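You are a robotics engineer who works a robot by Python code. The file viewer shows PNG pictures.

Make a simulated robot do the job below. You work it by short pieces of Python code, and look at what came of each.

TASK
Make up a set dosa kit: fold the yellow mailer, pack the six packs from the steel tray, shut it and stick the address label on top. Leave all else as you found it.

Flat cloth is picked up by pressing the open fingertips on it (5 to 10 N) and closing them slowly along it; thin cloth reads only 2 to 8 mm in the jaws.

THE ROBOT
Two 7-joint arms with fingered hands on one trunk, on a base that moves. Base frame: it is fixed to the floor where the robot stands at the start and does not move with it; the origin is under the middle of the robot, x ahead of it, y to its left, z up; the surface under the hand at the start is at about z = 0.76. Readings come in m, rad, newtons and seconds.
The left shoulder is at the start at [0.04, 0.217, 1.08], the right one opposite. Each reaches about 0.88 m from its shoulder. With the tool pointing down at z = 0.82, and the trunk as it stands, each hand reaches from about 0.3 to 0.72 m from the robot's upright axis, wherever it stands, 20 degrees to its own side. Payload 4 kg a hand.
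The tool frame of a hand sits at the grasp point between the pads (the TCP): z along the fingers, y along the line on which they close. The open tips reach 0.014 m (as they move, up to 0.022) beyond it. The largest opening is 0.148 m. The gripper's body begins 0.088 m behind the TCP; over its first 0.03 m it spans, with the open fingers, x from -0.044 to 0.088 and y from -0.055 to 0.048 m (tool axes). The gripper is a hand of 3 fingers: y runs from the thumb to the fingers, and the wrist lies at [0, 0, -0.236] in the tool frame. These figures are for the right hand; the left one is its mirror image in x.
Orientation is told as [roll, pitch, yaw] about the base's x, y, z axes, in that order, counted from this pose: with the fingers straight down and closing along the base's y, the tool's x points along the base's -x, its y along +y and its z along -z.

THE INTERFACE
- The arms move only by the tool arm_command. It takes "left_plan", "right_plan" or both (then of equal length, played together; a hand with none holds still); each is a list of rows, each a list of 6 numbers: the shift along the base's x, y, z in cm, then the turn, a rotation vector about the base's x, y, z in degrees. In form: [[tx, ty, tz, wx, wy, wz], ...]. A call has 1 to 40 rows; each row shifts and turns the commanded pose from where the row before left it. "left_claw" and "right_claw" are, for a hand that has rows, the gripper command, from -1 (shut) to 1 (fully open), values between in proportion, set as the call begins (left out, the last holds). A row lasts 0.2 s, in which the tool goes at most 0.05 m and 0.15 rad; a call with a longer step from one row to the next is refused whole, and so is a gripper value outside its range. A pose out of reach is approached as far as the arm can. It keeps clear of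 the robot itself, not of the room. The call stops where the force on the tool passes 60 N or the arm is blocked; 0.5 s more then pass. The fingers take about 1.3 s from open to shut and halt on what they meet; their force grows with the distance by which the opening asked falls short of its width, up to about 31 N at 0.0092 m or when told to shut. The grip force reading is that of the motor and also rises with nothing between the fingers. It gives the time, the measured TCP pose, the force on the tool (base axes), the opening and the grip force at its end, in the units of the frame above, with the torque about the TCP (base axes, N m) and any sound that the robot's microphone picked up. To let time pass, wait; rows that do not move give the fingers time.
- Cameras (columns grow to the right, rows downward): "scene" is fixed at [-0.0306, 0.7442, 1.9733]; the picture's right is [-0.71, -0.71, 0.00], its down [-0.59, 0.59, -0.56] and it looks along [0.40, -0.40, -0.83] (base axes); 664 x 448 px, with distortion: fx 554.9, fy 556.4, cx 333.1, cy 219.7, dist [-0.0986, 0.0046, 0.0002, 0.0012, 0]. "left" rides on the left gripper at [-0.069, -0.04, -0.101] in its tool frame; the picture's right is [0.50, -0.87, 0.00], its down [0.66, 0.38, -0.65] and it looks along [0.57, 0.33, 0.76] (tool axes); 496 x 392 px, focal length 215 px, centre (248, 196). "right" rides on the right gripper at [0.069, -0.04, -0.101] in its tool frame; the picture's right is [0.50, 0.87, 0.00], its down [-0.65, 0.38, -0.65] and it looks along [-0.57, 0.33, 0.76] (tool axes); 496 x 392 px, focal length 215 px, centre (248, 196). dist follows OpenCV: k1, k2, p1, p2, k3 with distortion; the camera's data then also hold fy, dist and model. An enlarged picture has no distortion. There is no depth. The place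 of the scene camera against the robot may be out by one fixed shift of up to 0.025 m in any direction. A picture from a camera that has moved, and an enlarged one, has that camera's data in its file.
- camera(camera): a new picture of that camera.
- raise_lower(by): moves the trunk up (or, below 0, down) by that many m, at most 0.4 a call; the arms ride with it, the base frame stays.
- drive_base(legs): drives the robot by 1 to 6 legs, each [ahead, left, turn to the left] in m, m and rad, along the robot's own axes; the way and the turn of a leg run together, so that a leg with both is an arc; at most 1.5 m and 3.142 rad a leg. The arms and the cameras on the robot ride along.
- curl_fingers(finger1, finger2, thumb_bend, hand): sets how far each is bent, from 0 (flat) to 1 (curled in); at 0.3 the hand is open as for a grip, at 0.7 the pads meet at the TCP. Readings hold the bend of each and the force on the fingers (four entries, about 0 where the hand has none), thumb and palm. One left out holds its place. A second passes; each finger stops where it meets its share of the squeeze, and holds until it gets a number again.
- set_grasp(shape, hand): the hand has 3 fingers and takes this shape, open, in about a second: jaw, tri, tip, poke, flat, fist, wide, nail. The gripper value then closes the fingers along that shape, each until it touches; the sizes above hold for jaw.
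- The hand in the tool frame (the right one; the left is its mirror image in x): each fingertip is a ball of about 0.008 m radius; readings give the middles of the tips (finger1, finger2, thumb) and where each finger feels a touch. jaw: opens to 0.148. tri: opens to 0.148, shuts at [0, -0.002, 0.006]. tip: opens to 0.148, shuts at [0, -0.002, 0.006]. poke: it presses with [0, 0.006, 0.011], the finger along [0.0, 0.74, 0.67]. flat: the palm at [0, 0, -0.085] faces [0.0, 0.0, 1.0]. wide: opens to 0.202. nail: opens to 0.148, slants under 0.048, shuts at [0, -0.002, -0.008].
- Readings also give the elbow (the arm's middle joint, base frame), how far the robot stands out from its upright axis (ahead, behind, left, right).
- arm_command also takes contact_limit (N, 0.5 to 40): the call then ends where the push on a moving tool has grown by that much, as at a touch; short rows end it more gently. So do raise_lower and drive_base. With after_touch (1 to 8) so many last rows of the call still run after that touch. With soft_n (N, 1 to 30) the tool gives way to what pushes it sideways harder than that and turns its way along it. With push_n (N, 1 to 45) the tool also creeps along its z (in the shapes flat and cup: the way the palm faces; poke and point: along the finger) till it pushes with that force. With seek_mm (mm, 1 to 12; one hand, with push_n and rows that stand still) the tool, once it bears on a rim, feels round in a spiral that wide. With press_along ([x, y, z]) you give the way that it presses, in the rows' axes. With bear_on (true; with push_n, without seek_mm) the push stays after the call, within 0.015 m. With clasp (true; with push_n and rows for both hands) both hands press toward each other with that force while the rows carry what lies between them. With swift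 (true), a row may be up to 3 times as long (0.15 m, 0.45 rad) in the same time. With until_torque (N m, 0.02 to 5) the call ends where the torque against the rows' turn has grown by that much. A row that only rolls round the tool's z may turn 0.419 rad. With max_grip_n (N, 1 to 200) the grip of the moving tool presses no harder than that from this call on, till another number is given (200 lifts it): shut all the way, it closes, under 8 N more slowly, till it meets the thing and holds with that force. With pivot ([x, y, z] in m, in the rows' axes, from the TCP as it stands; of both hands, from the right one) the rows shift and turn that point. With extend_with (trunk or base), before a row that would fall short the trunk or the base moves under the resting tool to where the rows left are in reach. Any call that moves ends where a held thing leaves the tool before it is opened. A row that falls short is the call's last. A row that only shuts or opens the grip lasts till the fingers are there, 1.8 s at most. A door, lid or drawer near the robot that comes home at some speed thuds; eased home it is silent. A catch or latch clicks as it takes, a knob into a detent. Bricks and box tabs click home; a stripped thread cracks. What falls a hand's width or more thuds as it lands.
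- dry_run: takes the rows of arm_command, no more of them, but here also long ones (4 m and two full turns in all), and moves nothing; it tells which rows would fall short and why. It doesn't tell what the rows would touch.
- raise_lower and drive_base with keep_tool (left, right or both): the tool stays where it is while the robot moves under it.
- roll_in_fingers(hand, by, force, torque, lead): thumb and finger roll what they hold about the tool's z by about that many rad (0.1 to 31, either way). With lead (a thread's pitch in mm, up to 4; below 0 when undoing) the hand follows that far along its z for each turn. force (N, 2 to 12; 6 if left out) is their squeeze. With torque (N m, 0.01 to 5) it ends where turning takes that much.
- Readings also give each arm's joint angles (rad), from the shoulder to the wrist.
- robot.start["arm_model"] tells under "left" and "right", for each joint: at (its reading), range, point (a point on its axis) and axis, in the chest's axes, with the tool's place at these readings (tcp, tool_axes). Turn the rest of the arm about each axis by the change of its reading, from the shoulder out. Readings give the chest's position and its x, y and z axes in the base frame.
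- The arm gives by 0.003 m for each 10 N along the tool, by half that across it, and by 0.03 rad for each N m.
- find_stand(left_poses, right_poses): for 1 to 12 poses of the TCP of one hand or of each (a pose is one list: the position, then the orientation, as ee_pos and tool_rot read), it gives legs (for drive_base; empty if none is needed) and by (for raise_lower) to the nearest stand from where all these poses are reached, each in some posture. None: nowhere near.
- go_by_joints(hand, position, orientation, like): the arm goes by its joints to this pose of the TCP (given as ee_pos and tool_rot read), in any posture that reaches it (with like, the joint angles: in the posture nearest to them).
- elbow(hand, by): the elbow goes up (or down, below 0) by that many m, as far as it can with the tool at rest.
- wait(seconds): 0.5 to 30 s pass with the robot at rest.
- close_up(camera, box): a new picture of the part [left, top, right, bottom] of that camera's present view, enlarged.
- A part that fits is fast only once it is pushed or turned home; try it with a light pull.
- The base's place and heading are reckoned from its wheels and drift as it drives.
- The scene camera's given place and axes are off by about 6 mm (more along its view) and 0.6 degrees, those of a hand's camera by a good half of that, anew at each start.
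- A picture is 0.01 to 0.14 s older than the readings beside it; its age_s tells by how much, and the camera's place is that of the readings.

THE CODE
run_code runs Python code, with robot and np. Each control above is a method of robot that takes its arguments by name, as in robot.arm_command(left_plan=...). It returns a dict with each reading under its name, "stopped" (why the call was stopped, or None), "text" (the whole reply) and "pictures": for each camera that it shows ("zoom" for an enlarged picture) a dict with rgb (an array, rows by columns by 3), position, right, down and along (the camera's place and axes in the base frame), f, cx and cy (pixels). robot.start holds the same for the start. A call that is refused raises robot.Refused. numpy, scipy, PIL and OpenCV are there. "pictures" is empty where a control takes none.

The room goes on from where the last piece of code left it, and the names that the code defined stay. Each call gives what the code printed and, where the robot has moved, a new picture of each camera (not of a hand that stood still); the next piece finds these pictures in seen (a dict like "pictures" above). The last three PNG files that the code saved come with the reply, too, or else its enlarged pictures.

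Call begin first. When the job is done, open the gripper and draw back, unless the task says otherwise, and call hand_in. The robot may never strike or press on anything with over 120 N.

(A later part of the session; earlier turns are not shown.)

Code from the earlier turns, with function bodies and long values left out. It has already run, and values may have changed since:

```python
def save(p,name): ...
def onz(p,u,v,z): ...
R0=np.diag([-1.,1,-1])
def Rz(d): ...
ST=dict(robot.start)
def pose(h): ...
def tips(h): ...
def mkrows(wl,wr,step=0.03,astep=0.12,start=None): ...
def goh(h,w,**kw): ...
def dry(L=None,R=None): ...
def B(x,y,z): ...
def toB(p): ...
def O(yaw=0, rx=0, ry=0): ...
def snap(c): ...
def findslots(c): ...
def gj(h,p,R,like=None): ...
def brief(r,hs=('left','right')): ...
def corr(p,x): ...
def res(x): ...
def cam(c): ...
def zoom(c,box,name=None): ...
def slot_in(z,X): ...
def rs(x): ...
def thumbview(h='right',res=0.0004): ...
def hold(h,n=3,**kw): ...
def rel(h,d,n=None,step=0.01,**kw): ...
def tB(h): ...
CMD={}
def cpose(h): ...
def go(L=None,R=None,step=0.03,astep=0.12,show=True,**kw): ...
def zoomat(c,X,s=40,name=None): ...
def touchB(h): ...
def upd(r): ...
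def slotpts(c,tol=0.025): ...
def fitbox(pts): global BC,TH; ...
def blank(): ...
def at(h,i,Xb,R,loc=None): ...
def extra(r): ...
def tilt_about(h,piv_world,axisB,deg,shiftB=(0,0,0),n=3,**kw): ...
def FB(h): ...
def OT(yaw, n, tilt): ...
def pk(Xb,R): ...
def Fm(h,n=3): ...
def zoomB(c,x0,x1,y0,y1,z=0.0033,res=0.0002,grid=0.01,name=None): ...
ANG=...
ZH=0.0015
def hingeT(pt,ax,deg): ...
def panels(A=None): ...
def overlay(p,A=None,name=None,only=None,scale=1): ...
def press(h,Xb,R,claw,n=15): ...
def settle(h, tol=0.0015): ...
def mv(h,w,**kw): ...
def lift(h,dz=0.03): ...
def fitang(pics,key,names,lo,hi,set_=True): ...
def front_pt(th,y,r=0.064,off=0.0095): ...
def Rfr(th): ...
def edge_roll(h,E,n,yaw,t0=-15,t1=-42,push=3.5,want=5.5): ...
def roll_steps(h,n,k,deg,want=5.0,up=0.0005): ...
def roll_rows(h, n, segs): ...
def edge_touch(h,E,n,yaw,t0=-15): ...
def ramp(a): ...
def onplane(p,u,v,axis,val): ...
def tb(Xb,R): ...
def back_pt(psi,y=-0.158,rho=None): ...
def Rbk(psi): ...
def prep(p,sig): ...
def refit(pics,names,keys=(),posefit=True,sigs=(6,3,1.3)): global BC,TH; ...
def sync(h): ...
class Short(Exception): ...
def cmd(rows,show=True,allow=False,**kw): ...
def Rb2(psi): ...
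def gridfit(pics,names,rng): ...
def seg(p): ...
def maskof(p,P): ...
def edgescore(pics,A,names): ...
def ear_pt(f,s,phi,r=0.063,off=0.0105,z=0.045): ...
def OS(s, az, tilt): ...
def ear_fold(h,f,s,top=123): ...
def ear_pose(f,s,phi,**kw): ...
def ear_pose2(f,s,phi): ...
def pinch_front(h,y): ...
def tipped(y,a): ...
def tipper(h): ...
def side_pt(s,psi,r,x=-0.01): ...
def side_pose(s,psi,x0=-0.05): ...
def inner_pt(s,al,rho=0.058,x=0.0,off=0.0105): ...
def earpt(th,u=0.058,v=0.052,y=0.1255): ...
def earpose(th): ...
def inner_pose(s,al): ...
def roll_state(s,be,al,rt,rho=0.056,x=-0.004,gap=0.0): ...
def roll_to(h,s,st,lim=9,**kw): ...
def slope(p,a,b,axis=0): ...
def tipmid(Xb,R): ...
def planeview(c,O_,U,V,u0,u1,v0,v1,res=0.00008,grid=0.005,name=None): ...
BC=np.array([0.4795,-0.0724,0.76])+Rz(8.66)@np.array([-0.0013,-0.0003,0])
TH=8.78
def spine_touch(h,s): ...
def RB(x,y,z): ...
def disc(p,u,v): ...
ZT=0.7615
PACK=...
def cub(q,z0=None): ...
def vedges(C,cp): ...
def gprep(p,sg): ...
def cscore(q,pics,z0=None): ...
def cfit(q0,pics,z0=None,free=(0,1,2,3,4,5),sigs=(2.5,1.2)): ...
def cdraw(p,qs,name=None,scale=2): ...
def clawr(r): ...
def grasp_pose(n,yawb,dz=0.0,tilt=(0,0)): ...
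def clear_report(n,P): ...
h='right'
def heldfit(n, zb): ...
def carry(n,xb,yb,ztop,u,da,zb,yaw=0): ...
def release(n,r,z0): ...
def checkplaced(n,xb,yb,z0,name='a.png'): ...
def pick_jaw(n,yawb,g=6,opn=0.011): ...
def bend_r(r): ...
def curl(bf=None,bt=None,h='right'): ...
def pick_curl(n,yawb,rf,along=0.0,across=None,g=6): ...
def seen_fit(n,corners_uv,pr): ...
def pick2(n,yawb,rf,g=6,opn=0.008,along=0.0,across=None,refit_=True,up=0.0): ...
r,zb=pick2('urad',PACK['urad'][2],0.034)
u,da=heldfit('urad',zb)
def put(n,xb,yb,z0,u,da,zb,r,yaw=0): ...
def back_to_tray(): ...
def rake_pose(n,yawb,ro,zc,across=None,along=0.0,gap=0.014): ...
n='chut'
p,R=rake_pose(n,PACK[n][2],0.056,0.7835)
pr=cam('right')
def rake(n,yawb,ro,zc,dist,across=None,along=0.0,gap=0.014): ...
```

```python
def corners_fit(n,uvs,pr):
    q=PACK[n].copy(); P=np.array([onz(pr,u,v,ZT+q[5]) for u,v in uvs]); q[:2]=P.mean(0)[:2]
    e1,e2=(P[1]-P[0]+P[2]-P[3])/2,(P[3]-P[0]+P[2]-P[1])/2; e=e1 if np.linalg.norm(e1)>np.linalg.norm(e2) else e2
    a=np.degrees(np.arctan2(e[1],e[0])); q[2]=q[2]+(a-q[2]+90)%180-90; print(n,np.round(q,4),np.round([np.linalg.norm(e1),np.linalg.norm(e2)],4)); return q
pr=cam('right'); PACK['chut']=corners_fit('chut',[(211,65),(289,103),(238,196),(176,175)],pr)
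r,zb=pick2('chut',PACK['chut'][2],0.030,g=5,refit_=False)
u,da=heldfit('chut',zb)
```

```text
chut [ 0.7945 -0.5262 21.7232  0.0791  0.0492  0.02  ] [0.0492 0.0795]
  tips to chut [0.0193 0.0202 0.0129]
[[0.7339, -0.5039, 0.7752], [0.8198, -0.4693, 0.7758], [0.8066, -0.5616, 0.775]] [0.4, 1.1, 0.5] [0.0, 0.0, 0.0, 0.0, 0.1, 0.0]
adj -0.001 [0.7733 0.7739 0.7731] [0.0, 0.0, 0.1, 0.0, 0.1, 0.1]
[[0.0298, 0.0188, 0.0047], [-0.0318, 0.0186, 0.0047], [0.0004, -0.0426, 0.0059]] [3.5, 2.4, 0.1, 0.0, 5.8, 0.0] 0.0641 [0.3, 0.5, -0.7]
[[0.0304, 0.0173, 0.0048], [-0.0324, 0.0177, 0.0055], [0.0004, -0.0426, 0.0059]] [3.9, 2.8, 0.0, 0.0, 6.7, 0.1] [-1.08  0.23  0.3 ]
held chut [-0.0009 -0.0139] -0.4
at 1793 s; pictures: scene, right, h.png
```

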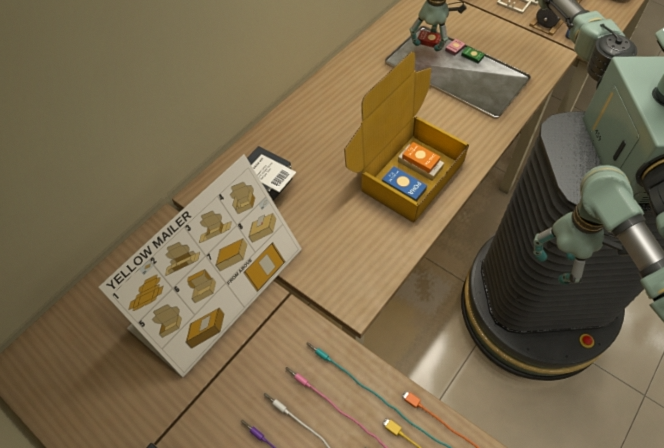

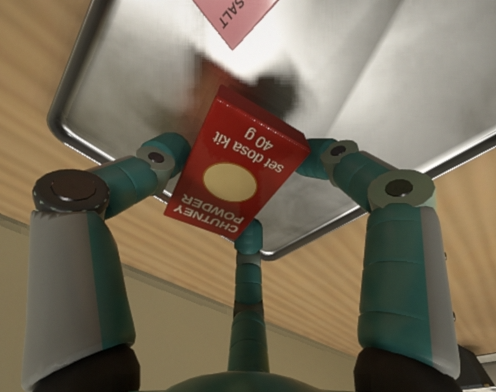

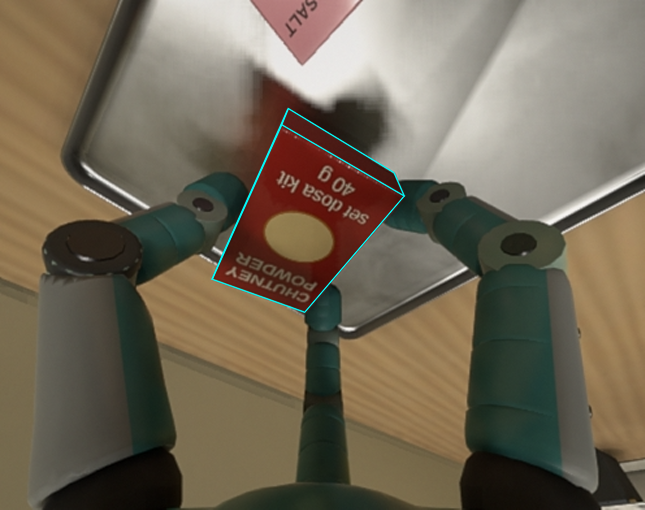

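```python
put('chut',0.008,0.050,0.0235,u,da,zb,0.043)
zoom('scene',[345,95,485,230],'c.png')
back_to_tray()
n='salt'; yw=PACK[n][2]-90; p,R=rake_pose(n,yw,0.062,0.7825,across=PACK[n][3])
mv(h,[(np.array([0.68,-0.5,0.87]),R),(p+[0,0,0.035],R)],right_claw=clawr(0.062)); clear_report(n,tips(h))
pr=cam('right')
for k in ('fenu','salt'): q=cfit(PACK[k],[pr],free=(0,1,2),sigs=(3,1.2)); print(k,np.round(q-PACK[k],4)[:3])
cdraw(pr,[PACK[k] for k in('salt','fenu')],'b.png',scale=1.5); print(np.round(tips(h),4))
```

```text
[3.7, 2.9, 0.0, 0.0, 6.5, 0.0] [-0.1  0.1 -0.3]
[ 1.  -0.1  0. ] None
[-0.0004 -0.0003 -0.001 ] [-0.4  0.   1.7] stopped in row 11 (right hand): the force on the tool changed by as much as was asked; the commanded pose now lies on the row's line, as far along as the tool got
[[0.0436, 0.0245, 0.0052], [-0.0437, 0.0245, 0.0066], [-0.0004, -0.0507, 0.0061]] [0.0, 0.0, 0.0, 0.0, 0.0, 0.0]
chut in box at [0.0078 0.0506] 0.3
  tips to salt [0.0401 0.0398 0.014 ]
fenu [-0.0015  0.002  -0.577 ]
salt [-0.0009  0.0002 -0.4139]
[[ 0.6795 -0.5518  0.8179]
 [ 0.7879 -0.5443  0.8169]
 [ 0.7401 -0.6414  0.818 ]]
at 1819 s; pictures: scene, right, a.png, c.png, b.png
```

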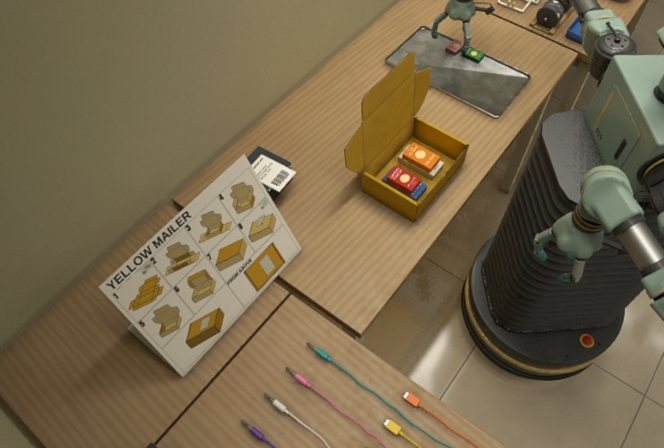

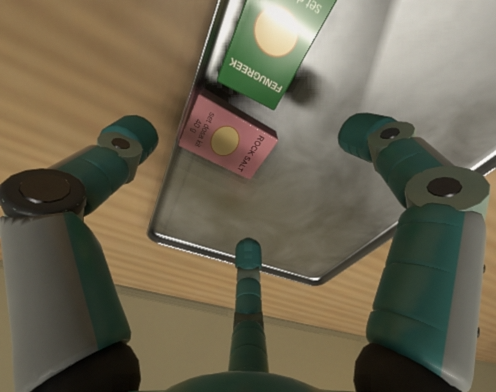

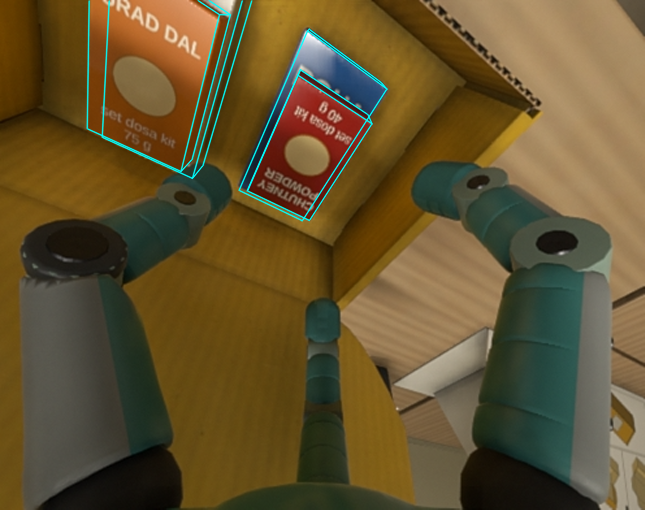

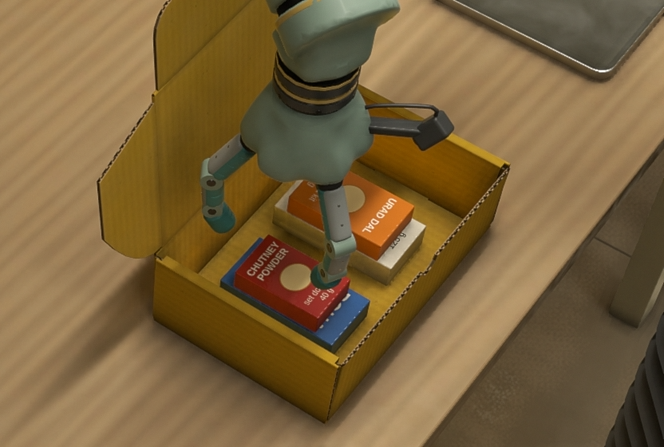

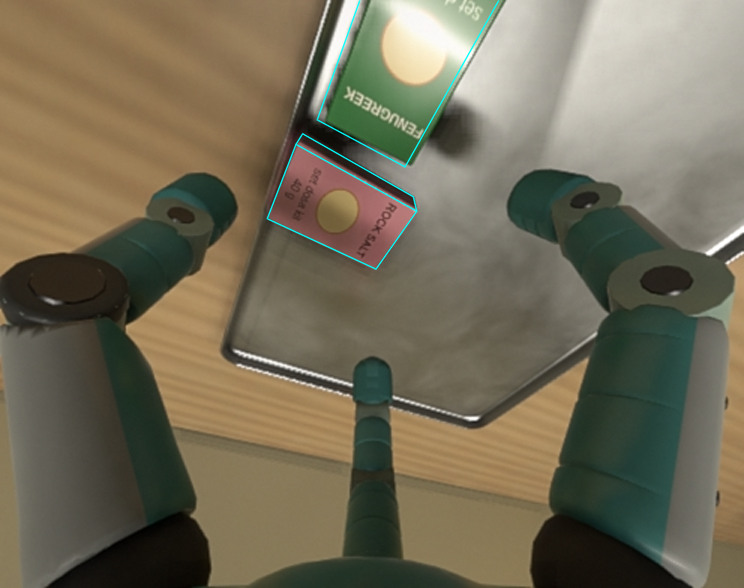

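```python
PACK['fenu'][:3]+=[-0.0015,0.002,-0.5]
rake('salt',yw,0.062,0.7822,0.075,across=PACK['salt'][3])
save(cam('right'),'a.png')
```

```text
[[0.6816, -0.552, 0.7819], [0.79, -0.5448, 0.7815], [0.742, -0.6417, 0.7817]] [0.3, 0.0, -0.2] [0.0, 0.0, 0.1, 0.0, 0.0, 0.0]
[[0.6744, -0.4703, 0.7824], [0.7827, -0.4629, 0.7822], [0.7349, -0.5599, 0.782]] [-0.6, 0.1, 1.3] [0.0, 0.1, 0.0, 0.0, 0.3, 0.0]
moved [ -0.0151   0.0707 -14.5566]
at 1834 s; pictures: scene, right, b.png, a.png
```

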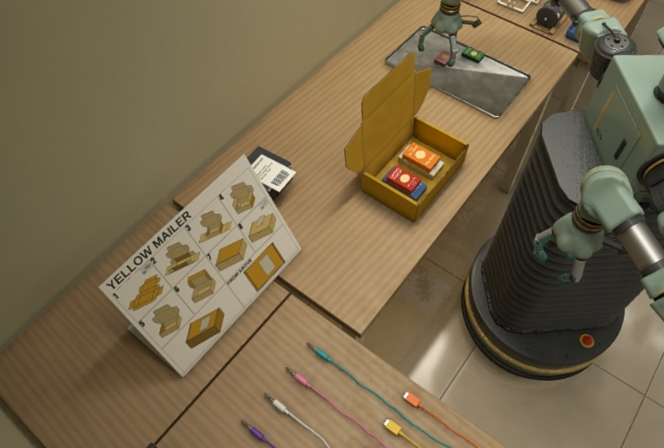

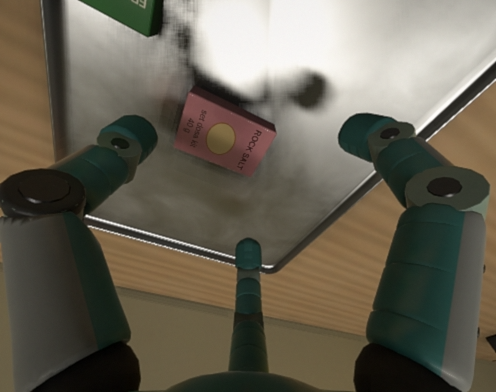

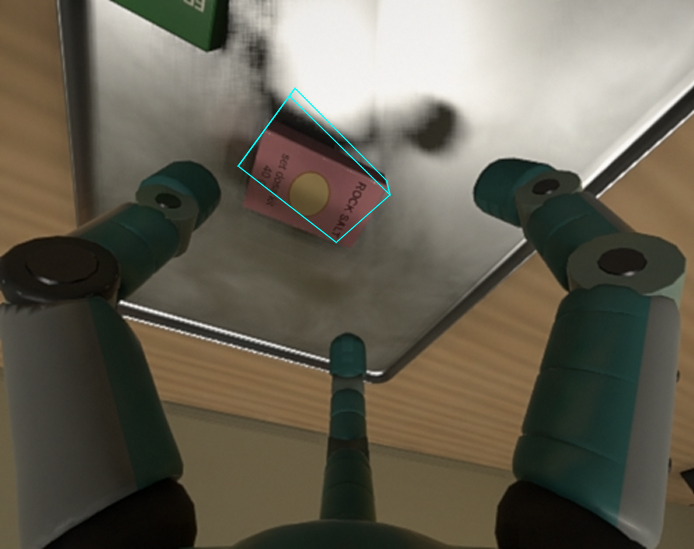

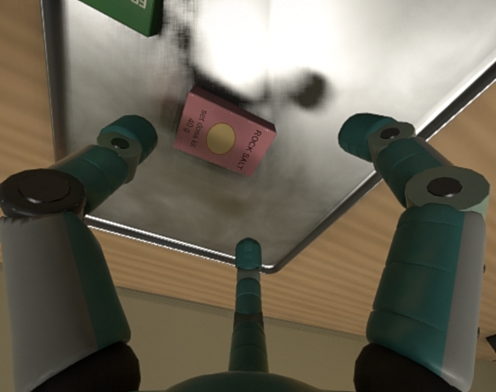

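```python
pr=cam('right'); PACK['salt']=corners_fit('salt',[(190,93),(277,134),(250,176),(174,148)],pr)
p_,R_=cpose(h); goh(h,(p_+[0,0,0.02],R_),show=False)
r,zb=pick2('salt',PACK['salt'][2],0.022,g=5,refit_=False)
u,da=heldfit('salt',zb)
```

```text
salt [ 0.73   -0.5233 98.4217  0.0603  0.0386  0.0166] [0.0589 0.0393]
  tips to fenu [0.0139 0.096  0.0898]
  tips to salt [0.021  0.021  0.0145]
[[0.6977, -0.5706, 0.7722], [0.6851, -0.4894, 0.7734], [0.7615, -0.5192, 0.7732]] [0.3, 1.5, 3.0] [1.8, 1.7, 0.1, 0.1, 0.0, 0.0]
adj 0.0018 [0.7729 0.7736 0.7735] [1.3, 0.0, 0.0, 0.1, 0.0, 0.0]
[[0.0285, 0.0179, 0.0059], [-0.0271, 0.0161, 0.005], [0.0001, -0.0348, 0.0055]] [5.2, 2.2, 0.0, 0.1, 6.6, 0.0] 0.0516 [0.4, 0.6, -0.3]
[[0.0285, 0.0179, 0.0059], [-0.0276, 0.0168, 0.0056], [0.0, -0.0349, 0.006]] [5.1, 2.3, 0.0, 0.0, 6.8, 0.0] [ 0.04  0.3  -1.4 ]
held salt [-0.0048 -0.0083] -2.8
at 1851 s; pictures: scene, right, h.png
```

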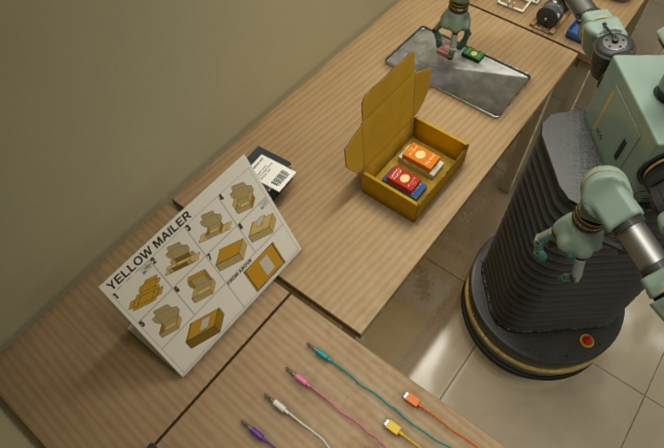

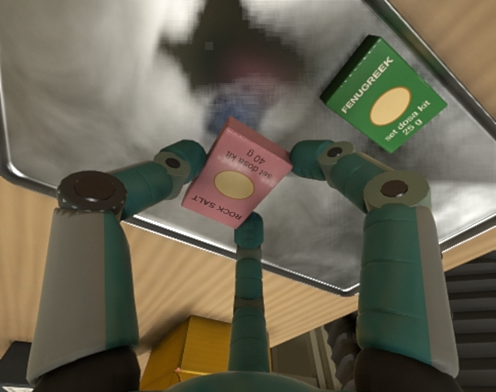

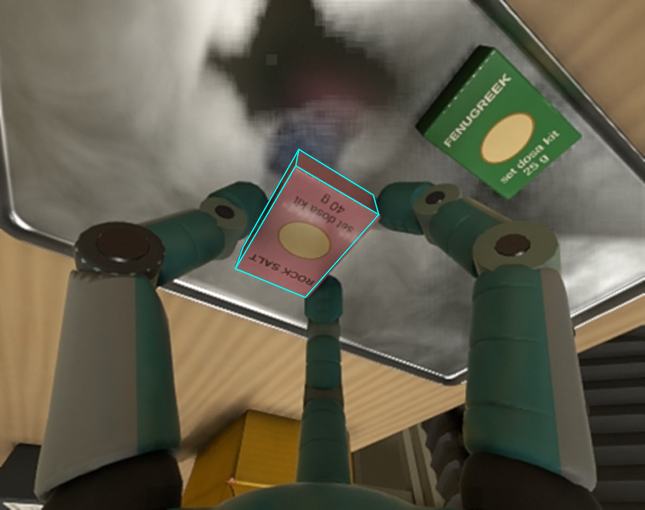

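```python
put('salt',0.008,0.0505,0.0428,u,da,zb,0.038)
zoom('scene',[345,95,485,230],'c.png')
back_to_tray()
n='fenu'; yw=PACK[n][2]; p,R=rake_pose(n,yw,0.052,0.7822)
mv(h,[(np.array([0.66,-0.5,0.87]),R),(p+[0,0,0.035],R)],right_claw=clawr(0.052)); clear_report(n,tips(h))
pr=cam('right')
q=cfit(PACK[n],[pr],free=(0,1,2),sigs=(3,1.2)); print(np.round(q-PACK[n],4)[:3])
cdraw(pr,[PACK[n]],'b.png',scale=1.5); print(np.round(tips(h),4))
```

```text
[4.6, 2.5, 0.1, 0.1, 7.0, 0.0] [-0.1  0.1 -0.8]
[-0.8  0.4 -0.5] None
[0.0006 0.0012 0.0001] [ 0.2 -0.5  0.1] stopped in row 11 (right hand): the force on the tool changed by as much as was asked; the commanded pose now lies on the row's line, as far along as the tool got
[[0.0391, 0.0227, 0.006], [-0.0396, 0.0236, 0.0061], [0.0003, -0.0465, 0.0062]] [0.0, 0.0, 0.0, 0.0, 0.0, 0.1]
salt in box at [0.007 0.051] -1.5
  tips to fenu [0.0263 0.0266 0.014 ]
[ 0.001  -0.0002 -0.144 ]
[[ 0.6228 -0.5679  0.8176]
 [ 0.7101 -0.5584  0.8184]
 [ 0.6751 -0.6411  0.8182]]
at 1882 s; pictures: scene, right, a.png, c.png, b.png
```

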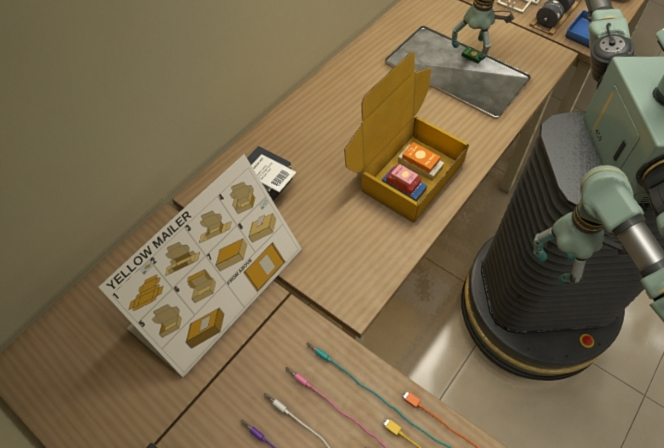

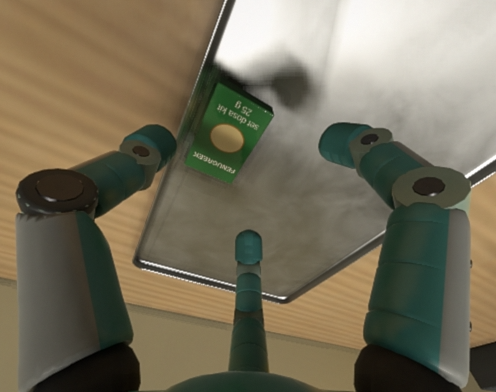

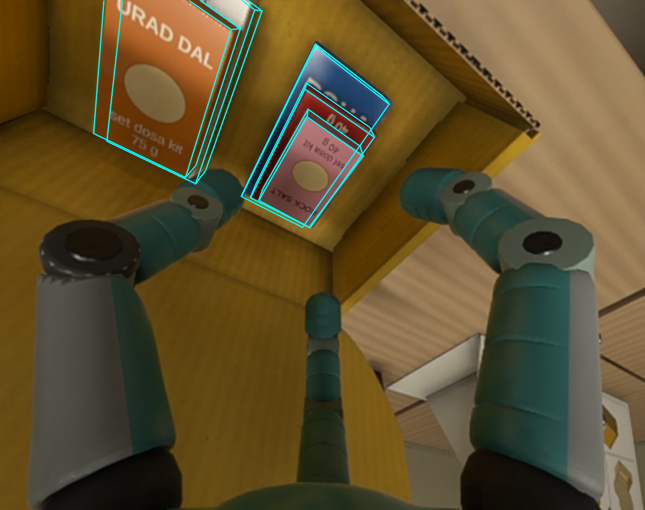

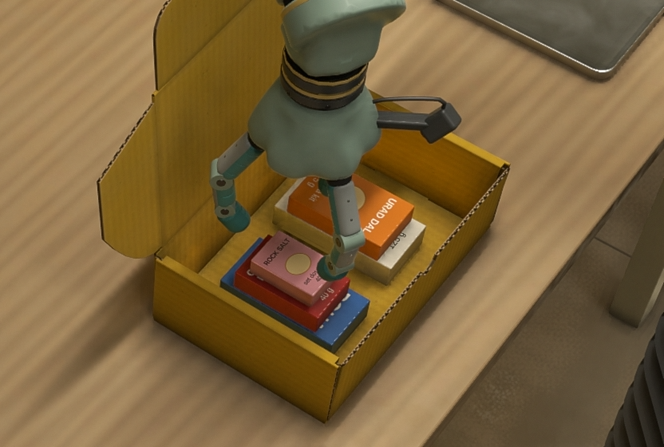

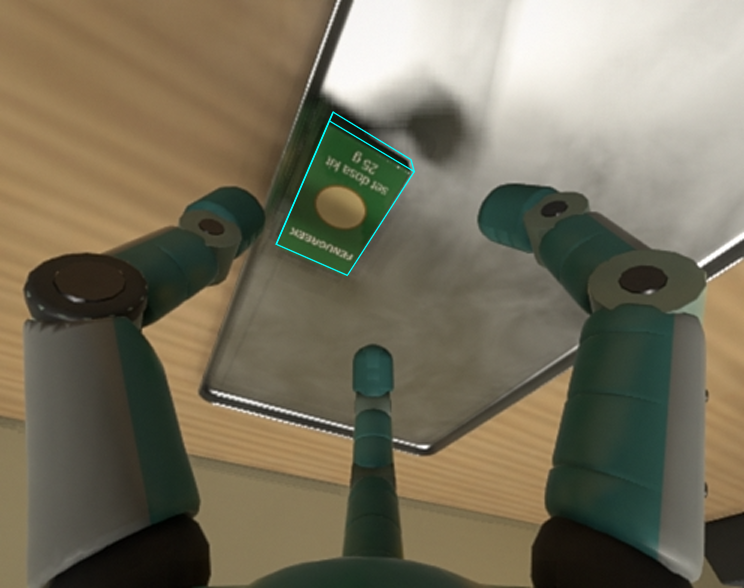

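```python
PACK[n][:3]=q[:3]
rake('fenu',PACK['fenu'][2],0.052,0.7822,0.04)
```

```text
[[0.6245, -0.5701, 0.7833], [0.7118, -0.5606, 0.7841], [0.6768, -0.6433, 0.7839]] [0.4, 0.6, -0.6] [0.0, 0.0, 0.0, 0.0, 0.0, 0.1]
[[0.6197, -0.5221, 0.7835], [0.707, -0.5126, 0.7843], [0.672, -0.5953, 0.7841]] [0.2, -0.8, 0.4] [0.1, 0.0, 0.0, 0.0, 0.0, 0.1]
moved [-0.0047  0.0344 -5.3238]
at 1897 s; pictures: scene, right, b.png
```

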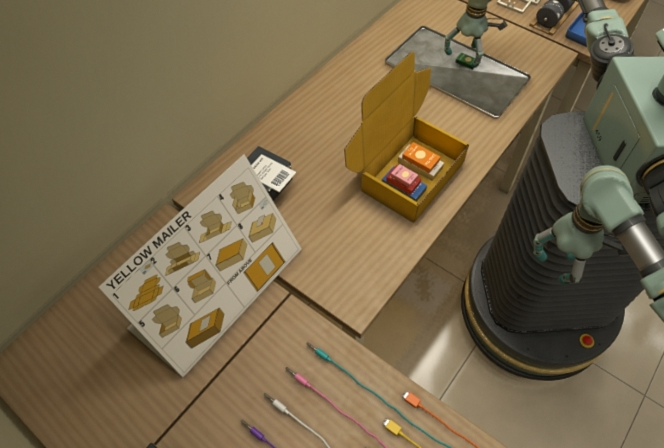

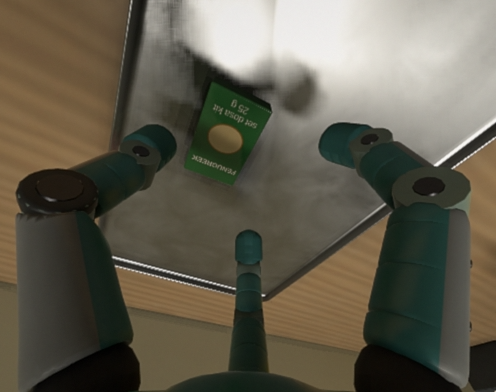

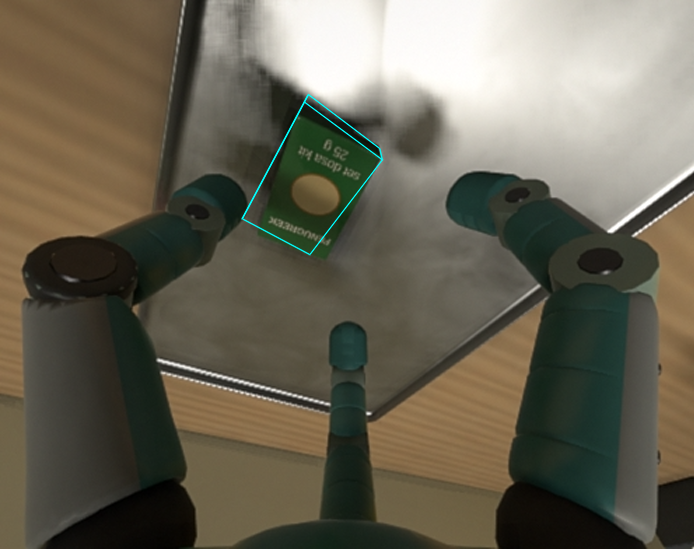

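```python
pr=cam('right'); PACK['fenu']=corners_fit('fenu',[(213,81),(272,114),(232,186),(184,166)],pr)
r,zb=pick2('fenu',PACK['fenu'][2],0.020,g=5,refit_=False,up=0.0005)
u,da=heldfit('fenu',zb)
```

```text
fenu [ 0.6692 -0.5678  9.4716  0.0653  0.0405  0.0156] [0.0402 0.0644]
  tips to fenu [0.0241 0.0248 0.0121]
[[0.6202, -0.5332, 0.7743], [0.7037, -0.518, 0.7749], [0.6743, -0.5996, 0.774]] [0.4, -0.9, -0.2] [0.1, 0.1, 0.1, 0.0, 0.0, 0.0]
[[0.0264, 0.0149, 0.0052], [-0.0285, 0.0178, 0.0047], [-0.0004, -0.0344, 0.0063]] [1.6, 4.4, 0.0, 0.0, 5.4, 0.0] 0.0537 [-0.5, -0.1, -0.6]
[[0.0264, 0.0149, 0.0052], [-0.0294, 0.0172, 0.0053], [-0.0004, -0.0344, 0.0063]] [1.4, 4.3, 0.0, 0.1, 5.4, 0.0] [-0.36 -0.46  0.1 ]
held fenu [ 0.0015 -0.0073] 3.8
at 1910 s; pictures: scene, right, h.png
```

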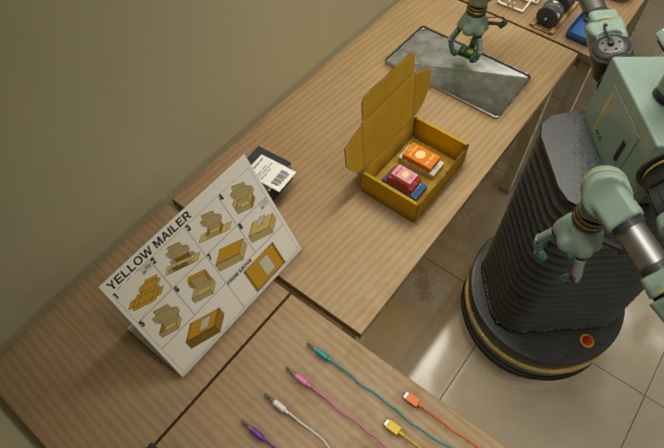

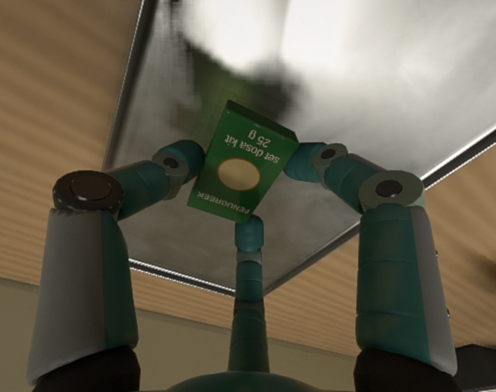

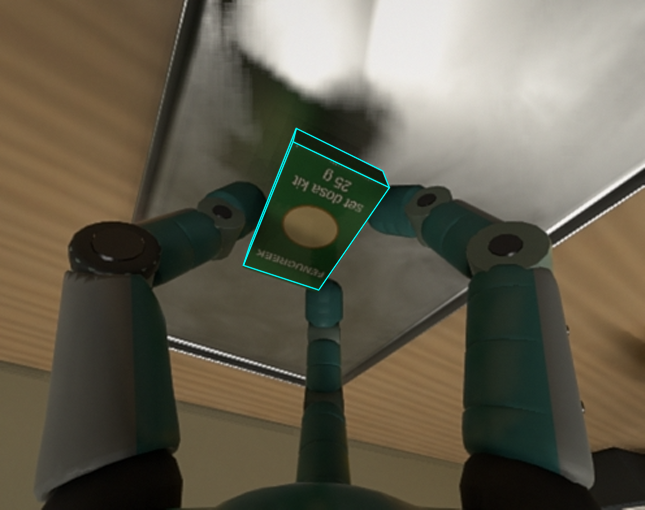

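```python
put('fenu',0.011,-0.044,0.045,u,da,zb,0.037)
mv(h,(B(-0.08,-0.2,0.16),O(0)))
zoom('scene',[345,95,485,230],'c.png')
```

```text
[1.4, 4.1, 0.1, 0.0, 5.1, 0.1] [-0.3 -0.7 -0.8]
[-0.1 -0.2  0.5] None
[-0.0007  0.001  -0.0021] [0.3 0.5 0.6] stopped in row 12 (right hand): the force on the tool changed by as much as was asked; the commanded pose now lies on the row's line, as far along as the tool got
[[0.0396, 0.0216, 0.0063], [-0.0383, 0.0217, 0.0055], [0.0003, -0.0449, 0.006]] [0.0, 0.0, 0.0, 0.1, 0.0, 0.1]
fenu in box at [ 0.0083 -0.0462] 0.1
at 1929 s; pictures: scene, right, a.png, c.png
```

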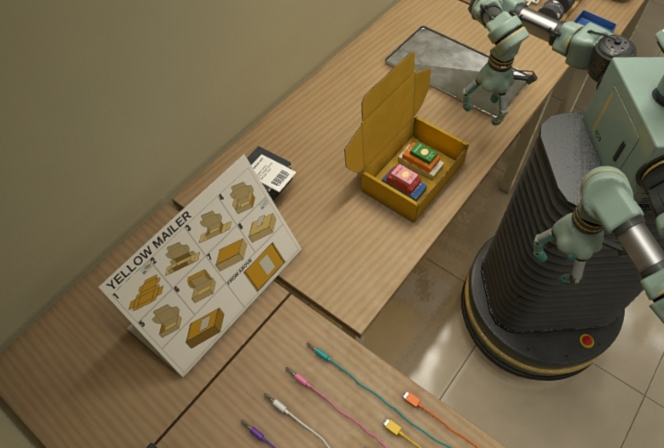

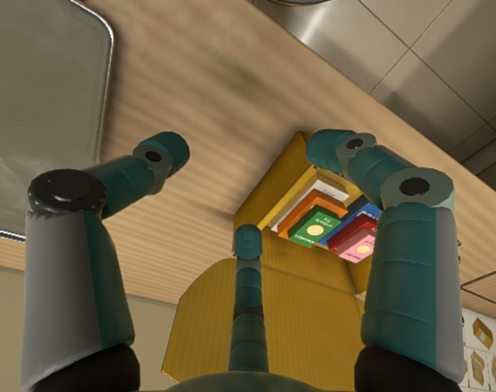

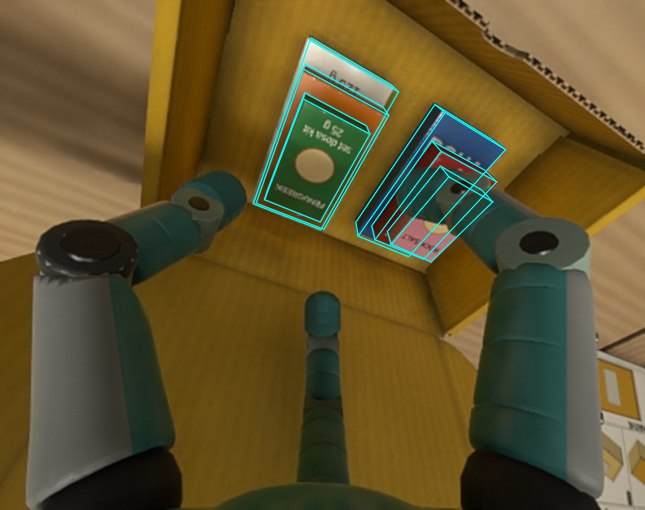

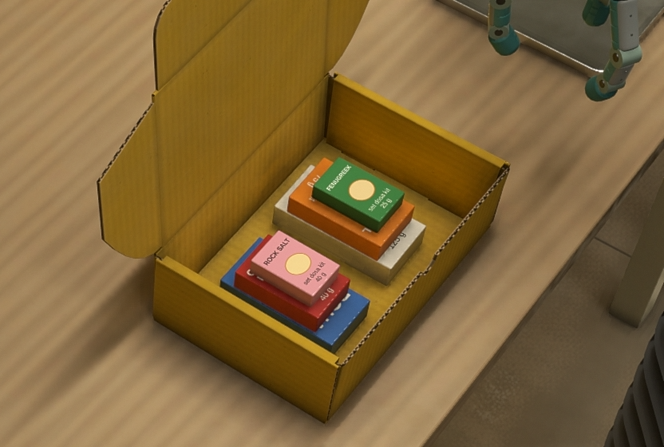

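```python
hd=np.degrees(ST['robot x, y, heading'][2])
go(R=(RB(0.33,-0.33,1.0),Rz(hd-10)@R0),show=False)
r=upd(robot.drive_base(legs=[[0,0,np.radians(TH-hd)]])); print(r['robot x, y, heading'],r['stopped'],extra(r)); CMD.clear()
bx,by,hd=r['robot x, y, heading']; d=(BC[:2]-[bx,by])@Rz(np.degrees(hd))[:2,:2]; print(d)
r=upd(robot.drive_base(legs=[[float(d[0]-0.49),float(d[1]),0]])); print(r['robot x, y, heading'],r['stopped'],extra(r)); CMD.clear()
go(L=(B(-0.10,0.2,0.2),O(180)),R=(B(-0.10,-0.2,0.2),O(0)),left_claw=1,right_claw=1,show=False)
pl,pr=cam('left'),cam('right')
refit([pl,pr],['front','back','lid','sideL','sideR','wingL','wingR'],keys=('back','lid','wingR','wingL'),sigs=(5,3,1.3))
overlay(pl,None,'a.png',scale=1.5); overlay(pr,None,'b.png',scale=1.5); print(BC,TH)
```

```text
[0.0488, -0.3832, 0.11] None 
[0.4689 0.2506]
[0.0025, -0.1478, 0.097] None 
refit shift mm [ 1.  -2.4] dth -0.50 {'back': np.float64(82.6), 'lid': np.float64(1.0), 'wingR': np.float64(10.0), 'wingL': np.float64(3.0)}
[ 0.4887 -0.0849  0.76  ] 6.440463287960487
at 1938 s; pictures: scene, right, left, a.png, b.png
```

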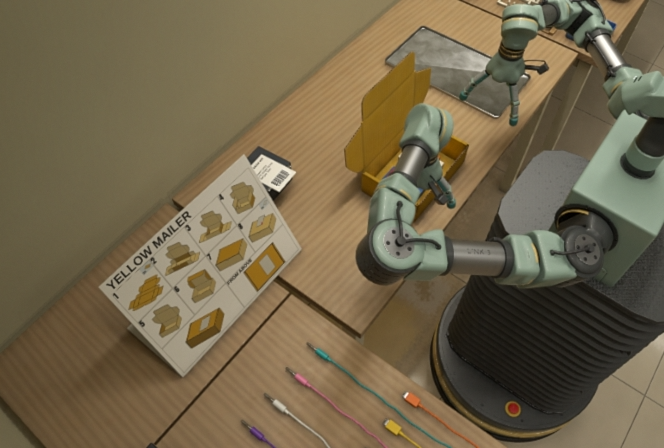

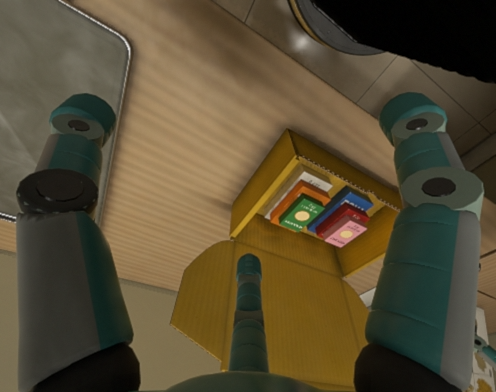

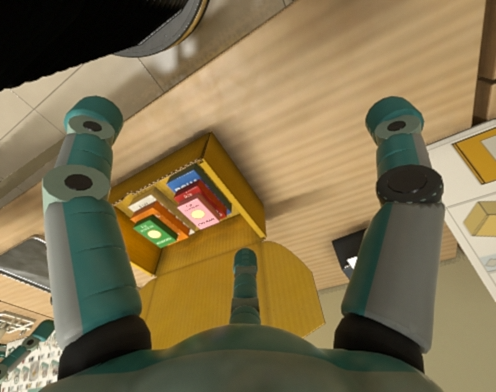

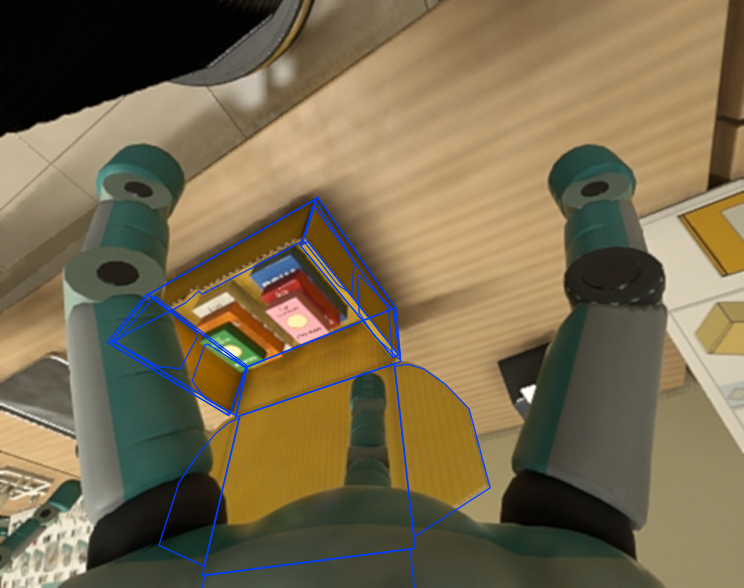

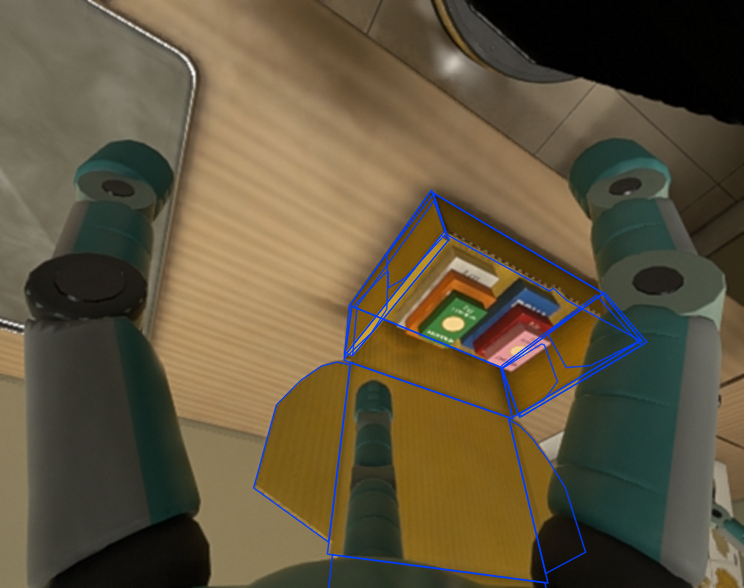

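```python
def lidframe(back,lam):
    b,l=np.radians([back,lam]); return np.array([0.0843+0.0777*np.cos(b),0,ZH+0.0777*np.sin(b)]),np.array([-np.cos(l),0,np.sin(l)]),np.array([-np.sin(l),0,-np.cos(l)])
def wing_pose(s,om,back,lam,s0=0.115,d0=0.051,eps=45,omh=None,backoff=0.0):
    Hh,es,n=lidframe(back,lam); Y=np.array([0,s,0.]); omh=20+0.56*om if omh is None else omh
    w=lambda a:Y*np.cos(np.radians(a))+n*np.sin(np.radians(a)); wi=lambda a:-Y*np.sin(np.radians(a))+n*np.cos(np.radians(a))
    P=Hh+es*s0+Y*0.1172+w(om)*d0
    z=-(w(omh)*np.cos(np.radians(eps))+es*np.sin(np.radians(eps))); y=wi(omh); R=Rz(TH)@np.stack([np.cross(y,z),y,z],1)
    return (B(*P)-R@np.array([0,-0.002,0.006+backoff]),R)
bk=ANG['back']; lam=180-bk-ANG['lid']; w0={1:ANG['wingL'],-1:ANG['wingR']}
pre={s:wing_pose(s,w0[s],bk,lam,backoff=0.06) for s in(1,-1)}
dry(L=[pre[1]]+[wing_pose(1,o,bk,lam) for o in(3,40,75,108)],R=[pre[-1]]+[wing_pose(-1,o,bk,lam) for o in(10,40,75,108)])
for s in(1,-1): print(np.round(toB(pre[s][0]),3),np.round(toB(pre[s][0]-pre[s][1][:,2]*0.236),3))
```

```text
every row is in reach
left fingertips at the last pose, as now bent (base frame): [[0.479, -0.018, 0.916], [0.59, -0.023, 1.005], [0.541, 0.102, 0.959]]
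right fingertips at the last pose, as now bent (base frame): [[0.49, -0.151, 0.912], [0.597, -0.122, 1.0], [0.578, -0.255, 0.954]]
[0.091 0.211 0.242] [0.048 0.366 0.414]
[ 0.082 -0.209  0.243] [ 0.028 -0.359  0.417]
at 1938 s; pictures: scene
```

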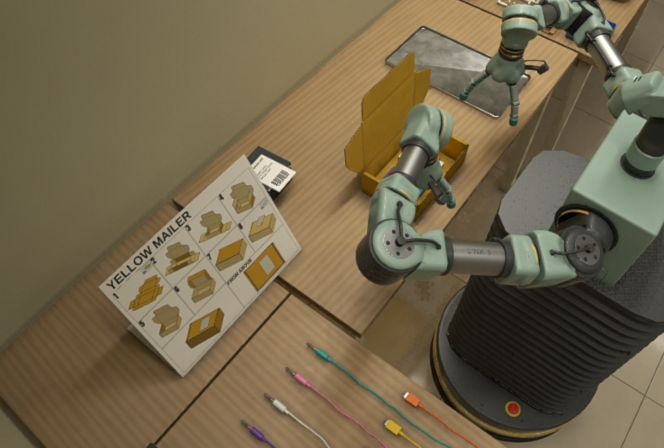

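```python
mid={s:(B(-0.0,s*0.24,0.27),pre[s][1]) for s in(1,-1)}
go(L=[(B(-0.09,0.21,0.23),O(170)),mid[1],pre[1]],R=[(B(-0.09,-0.21,0.23),O(10)),mid[-1],pre[-1]],left_claw=-0.45,right_claw=-0.45,show=False); settle('left'); settle('right')
pl,pr=cam('left'),cam('right')
refit([pl,pr],['front','back','lid','sideL','sideR','wingL','wingR','tuck'],keys=('back','lid','wingR','wingL'),sigs=(3,1.3))
overlay(pl,None,'a.png',scale=1.5); overlay(pr,None,'b.png',scale=1.5); print(toB(ST['left_elbow']),toB(ST['right_elbow']))
```

```text
refit shift mm [-0.1  1.3] dth -0.04 {'back': np.float64(80.5), 'lid': np.float64(6.1), 'wingR': np.float64(10.2), 'wingL': np.float64(3.8)}
[-0.2049  0.4815  0.3584] [-0.1962 -0.4869  0.3021]
at 1944 s; pictures: scene, right, left, a.png, b.png
```

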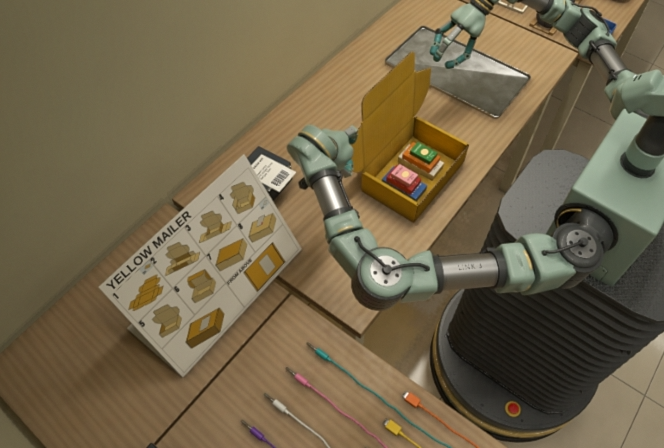

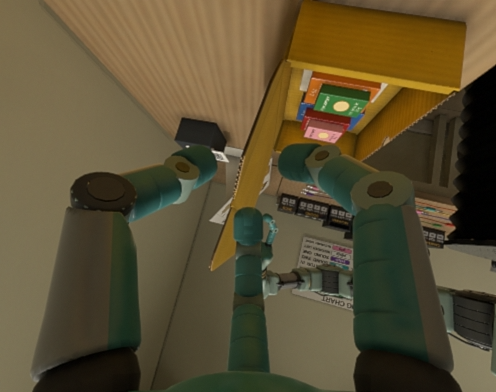

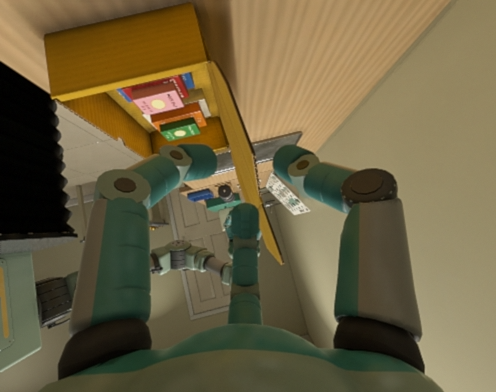

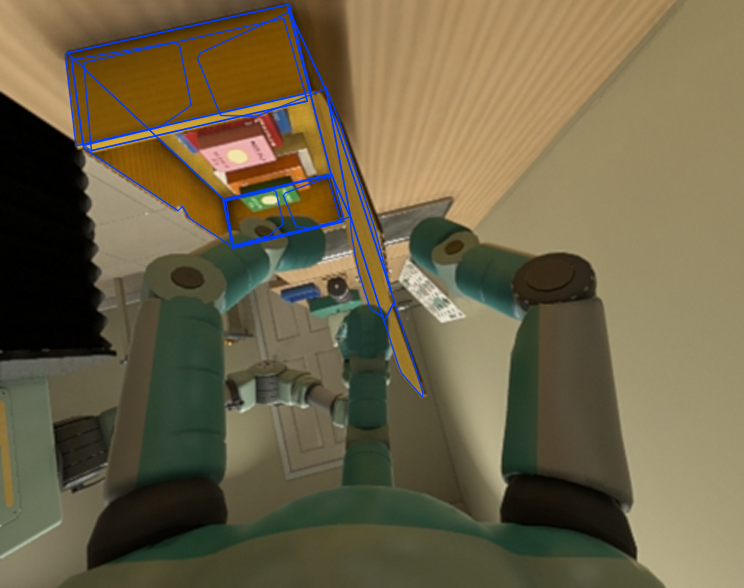

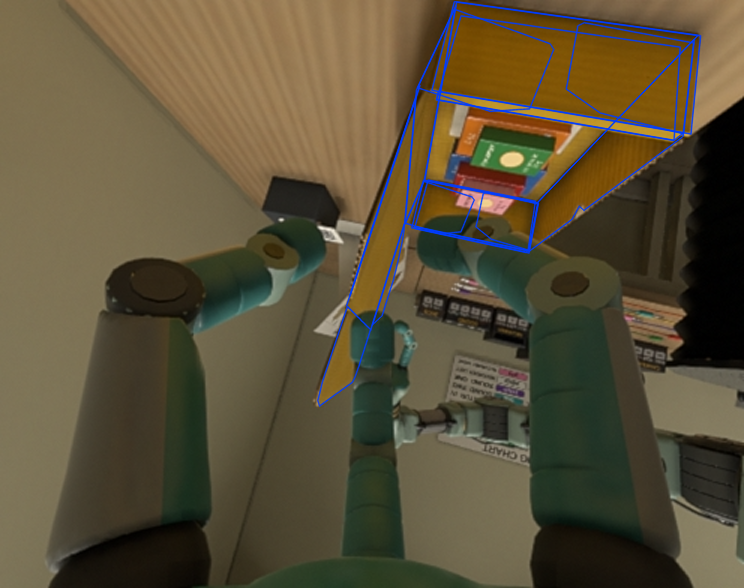

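```python
bk=ANG['back']; lam=180-bk-ANG['lid']; w0={1:ANG['wingL'],-1:ANG['wingR']}
def both(wl,wr,**kw):
    r=go(L=wl,R=wr,show=False,**kw); return r
def st2(tag=''):
    print(tag,'L',np.round(FB('left'),1),ST['left_finger forces'][:2],ST['left_finger forces'][4],ST['left_grip_width'],'R',np.round(FB('right'),1),ST['right_finger forces'][:2],ST['right_finger forces'][4],ST['right_grip_width'])
both([wing_pose(1,w0[1],bk,lam,backoff=b) for b in(0.035,0)],[wing_pose(-1,w0[-1],bk,lam,backoff=b) for b in(0.035,0)],step=0.008); settle('left'); settle('right'); st2('open')
cmd({'left':[[0]*6]*7,'right':[[0]*6]*7},show=False,left_claw=-1,right_claw=-1,max_grip_n=16); st2('shut')
print(tB('left').tolist(),tB('right').tolist())
zoom('scene',[300,30,500,225],'c.png');
```

```text
open L [-0.4 -0.2 -0.1] [0.0, 0.2] 0.0 0.0393 R [-0.8 -0.5  0.7] [0.0, 0.1] 0.0 0.0411
shut L [-1.  -0.4  0.6] [0.0, 0.0] 13.0 0.0062 R [-0.3  1.6  0.7] [0.0, 0.0] 13.6 0.0044
[[0.0948, 0.1695, 0.1907], [0.0968, 0.1617, 0.1979], [0.1108, 0.1721, 0.1934]] [[0.0883, -0.1681, 0.1914], [0.0909, -0.1611, 0.1984], [0.1025, -0.1712, 0.194]]
at 1953 s; pictures: scene, right, left, c.png
```

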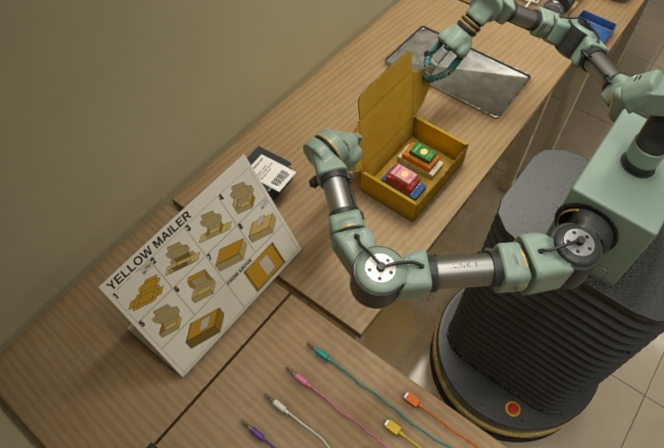

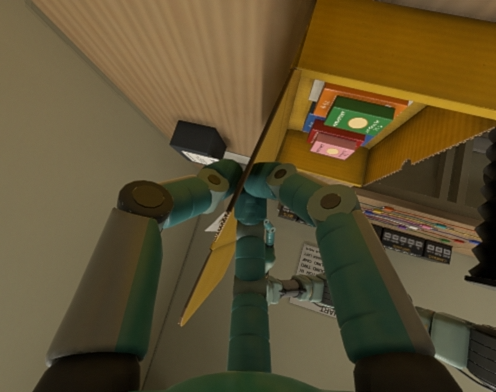

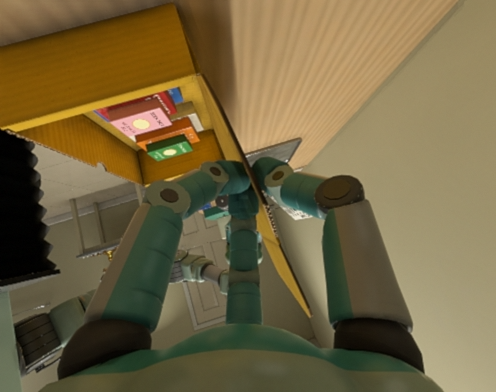

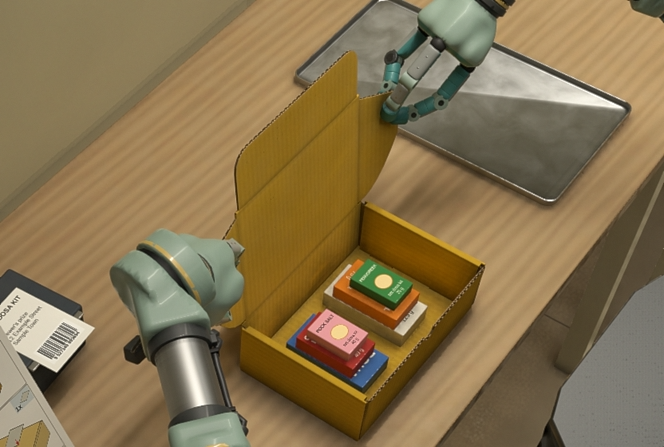

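```python
bk2,lam2=84,93
for oms in[(14,22),(30,38),(46,54),(62,70),(78,86)]:
    f=lambda o:min(1,o/40)
    both([wing_pose(1,o,bk+(bk2-bk)*f(o),lam+(lam2-lam)*f(o)) for o in oms],[wing_pose(-1,o,bk+(bk2-bk)*f(o),lam+(lam2-lam)*f(o)) for o in oms],step=0.004,astep=0.05); st2(str(oms[-1]))
    if max(np.linalg.norm(FB('left')),np.linalg.norm(FB('right')))>12: break
zoom('scene',[300,30,500,225],'c.png');
```

```text
22 L [ 0.3  0.3 -2. ] [0.1, 0.0] 13.3 0.0062 R [-0.4 -1.2 -0.7] [0.0, 0.0] 13.6 0.0046
38 L [-0.8  4.5 -1.5] [0.0, 0.0] 14.2 0.0063 R [ 0.1 -4.1 -1. ] [0.0, 0.0] 15.1 0.0046
54 L [ 0.3  4.2 -1.4] [0.0, 0.0] 14.7 0.0063 R [ 0.9 -3.7 -0.1] [0.0, 0.1] 16.0 0.0045
70 L [-0.2  4.1 -3.1] [0.0, 0.0] 15.2 0.0064 R [ 0.3 -4.  -0.6] [0.0, 0.0] 17.0 0.0046
86 L [-0.6  4.3 -1.3] [0.0, 0.1] 15.7 0.0064 R [ 1.7 -3.9  0.8] [0.0, 0.0] 18.3 0.0045
at 1961 s; pictures: scene, right, left, c.png
```

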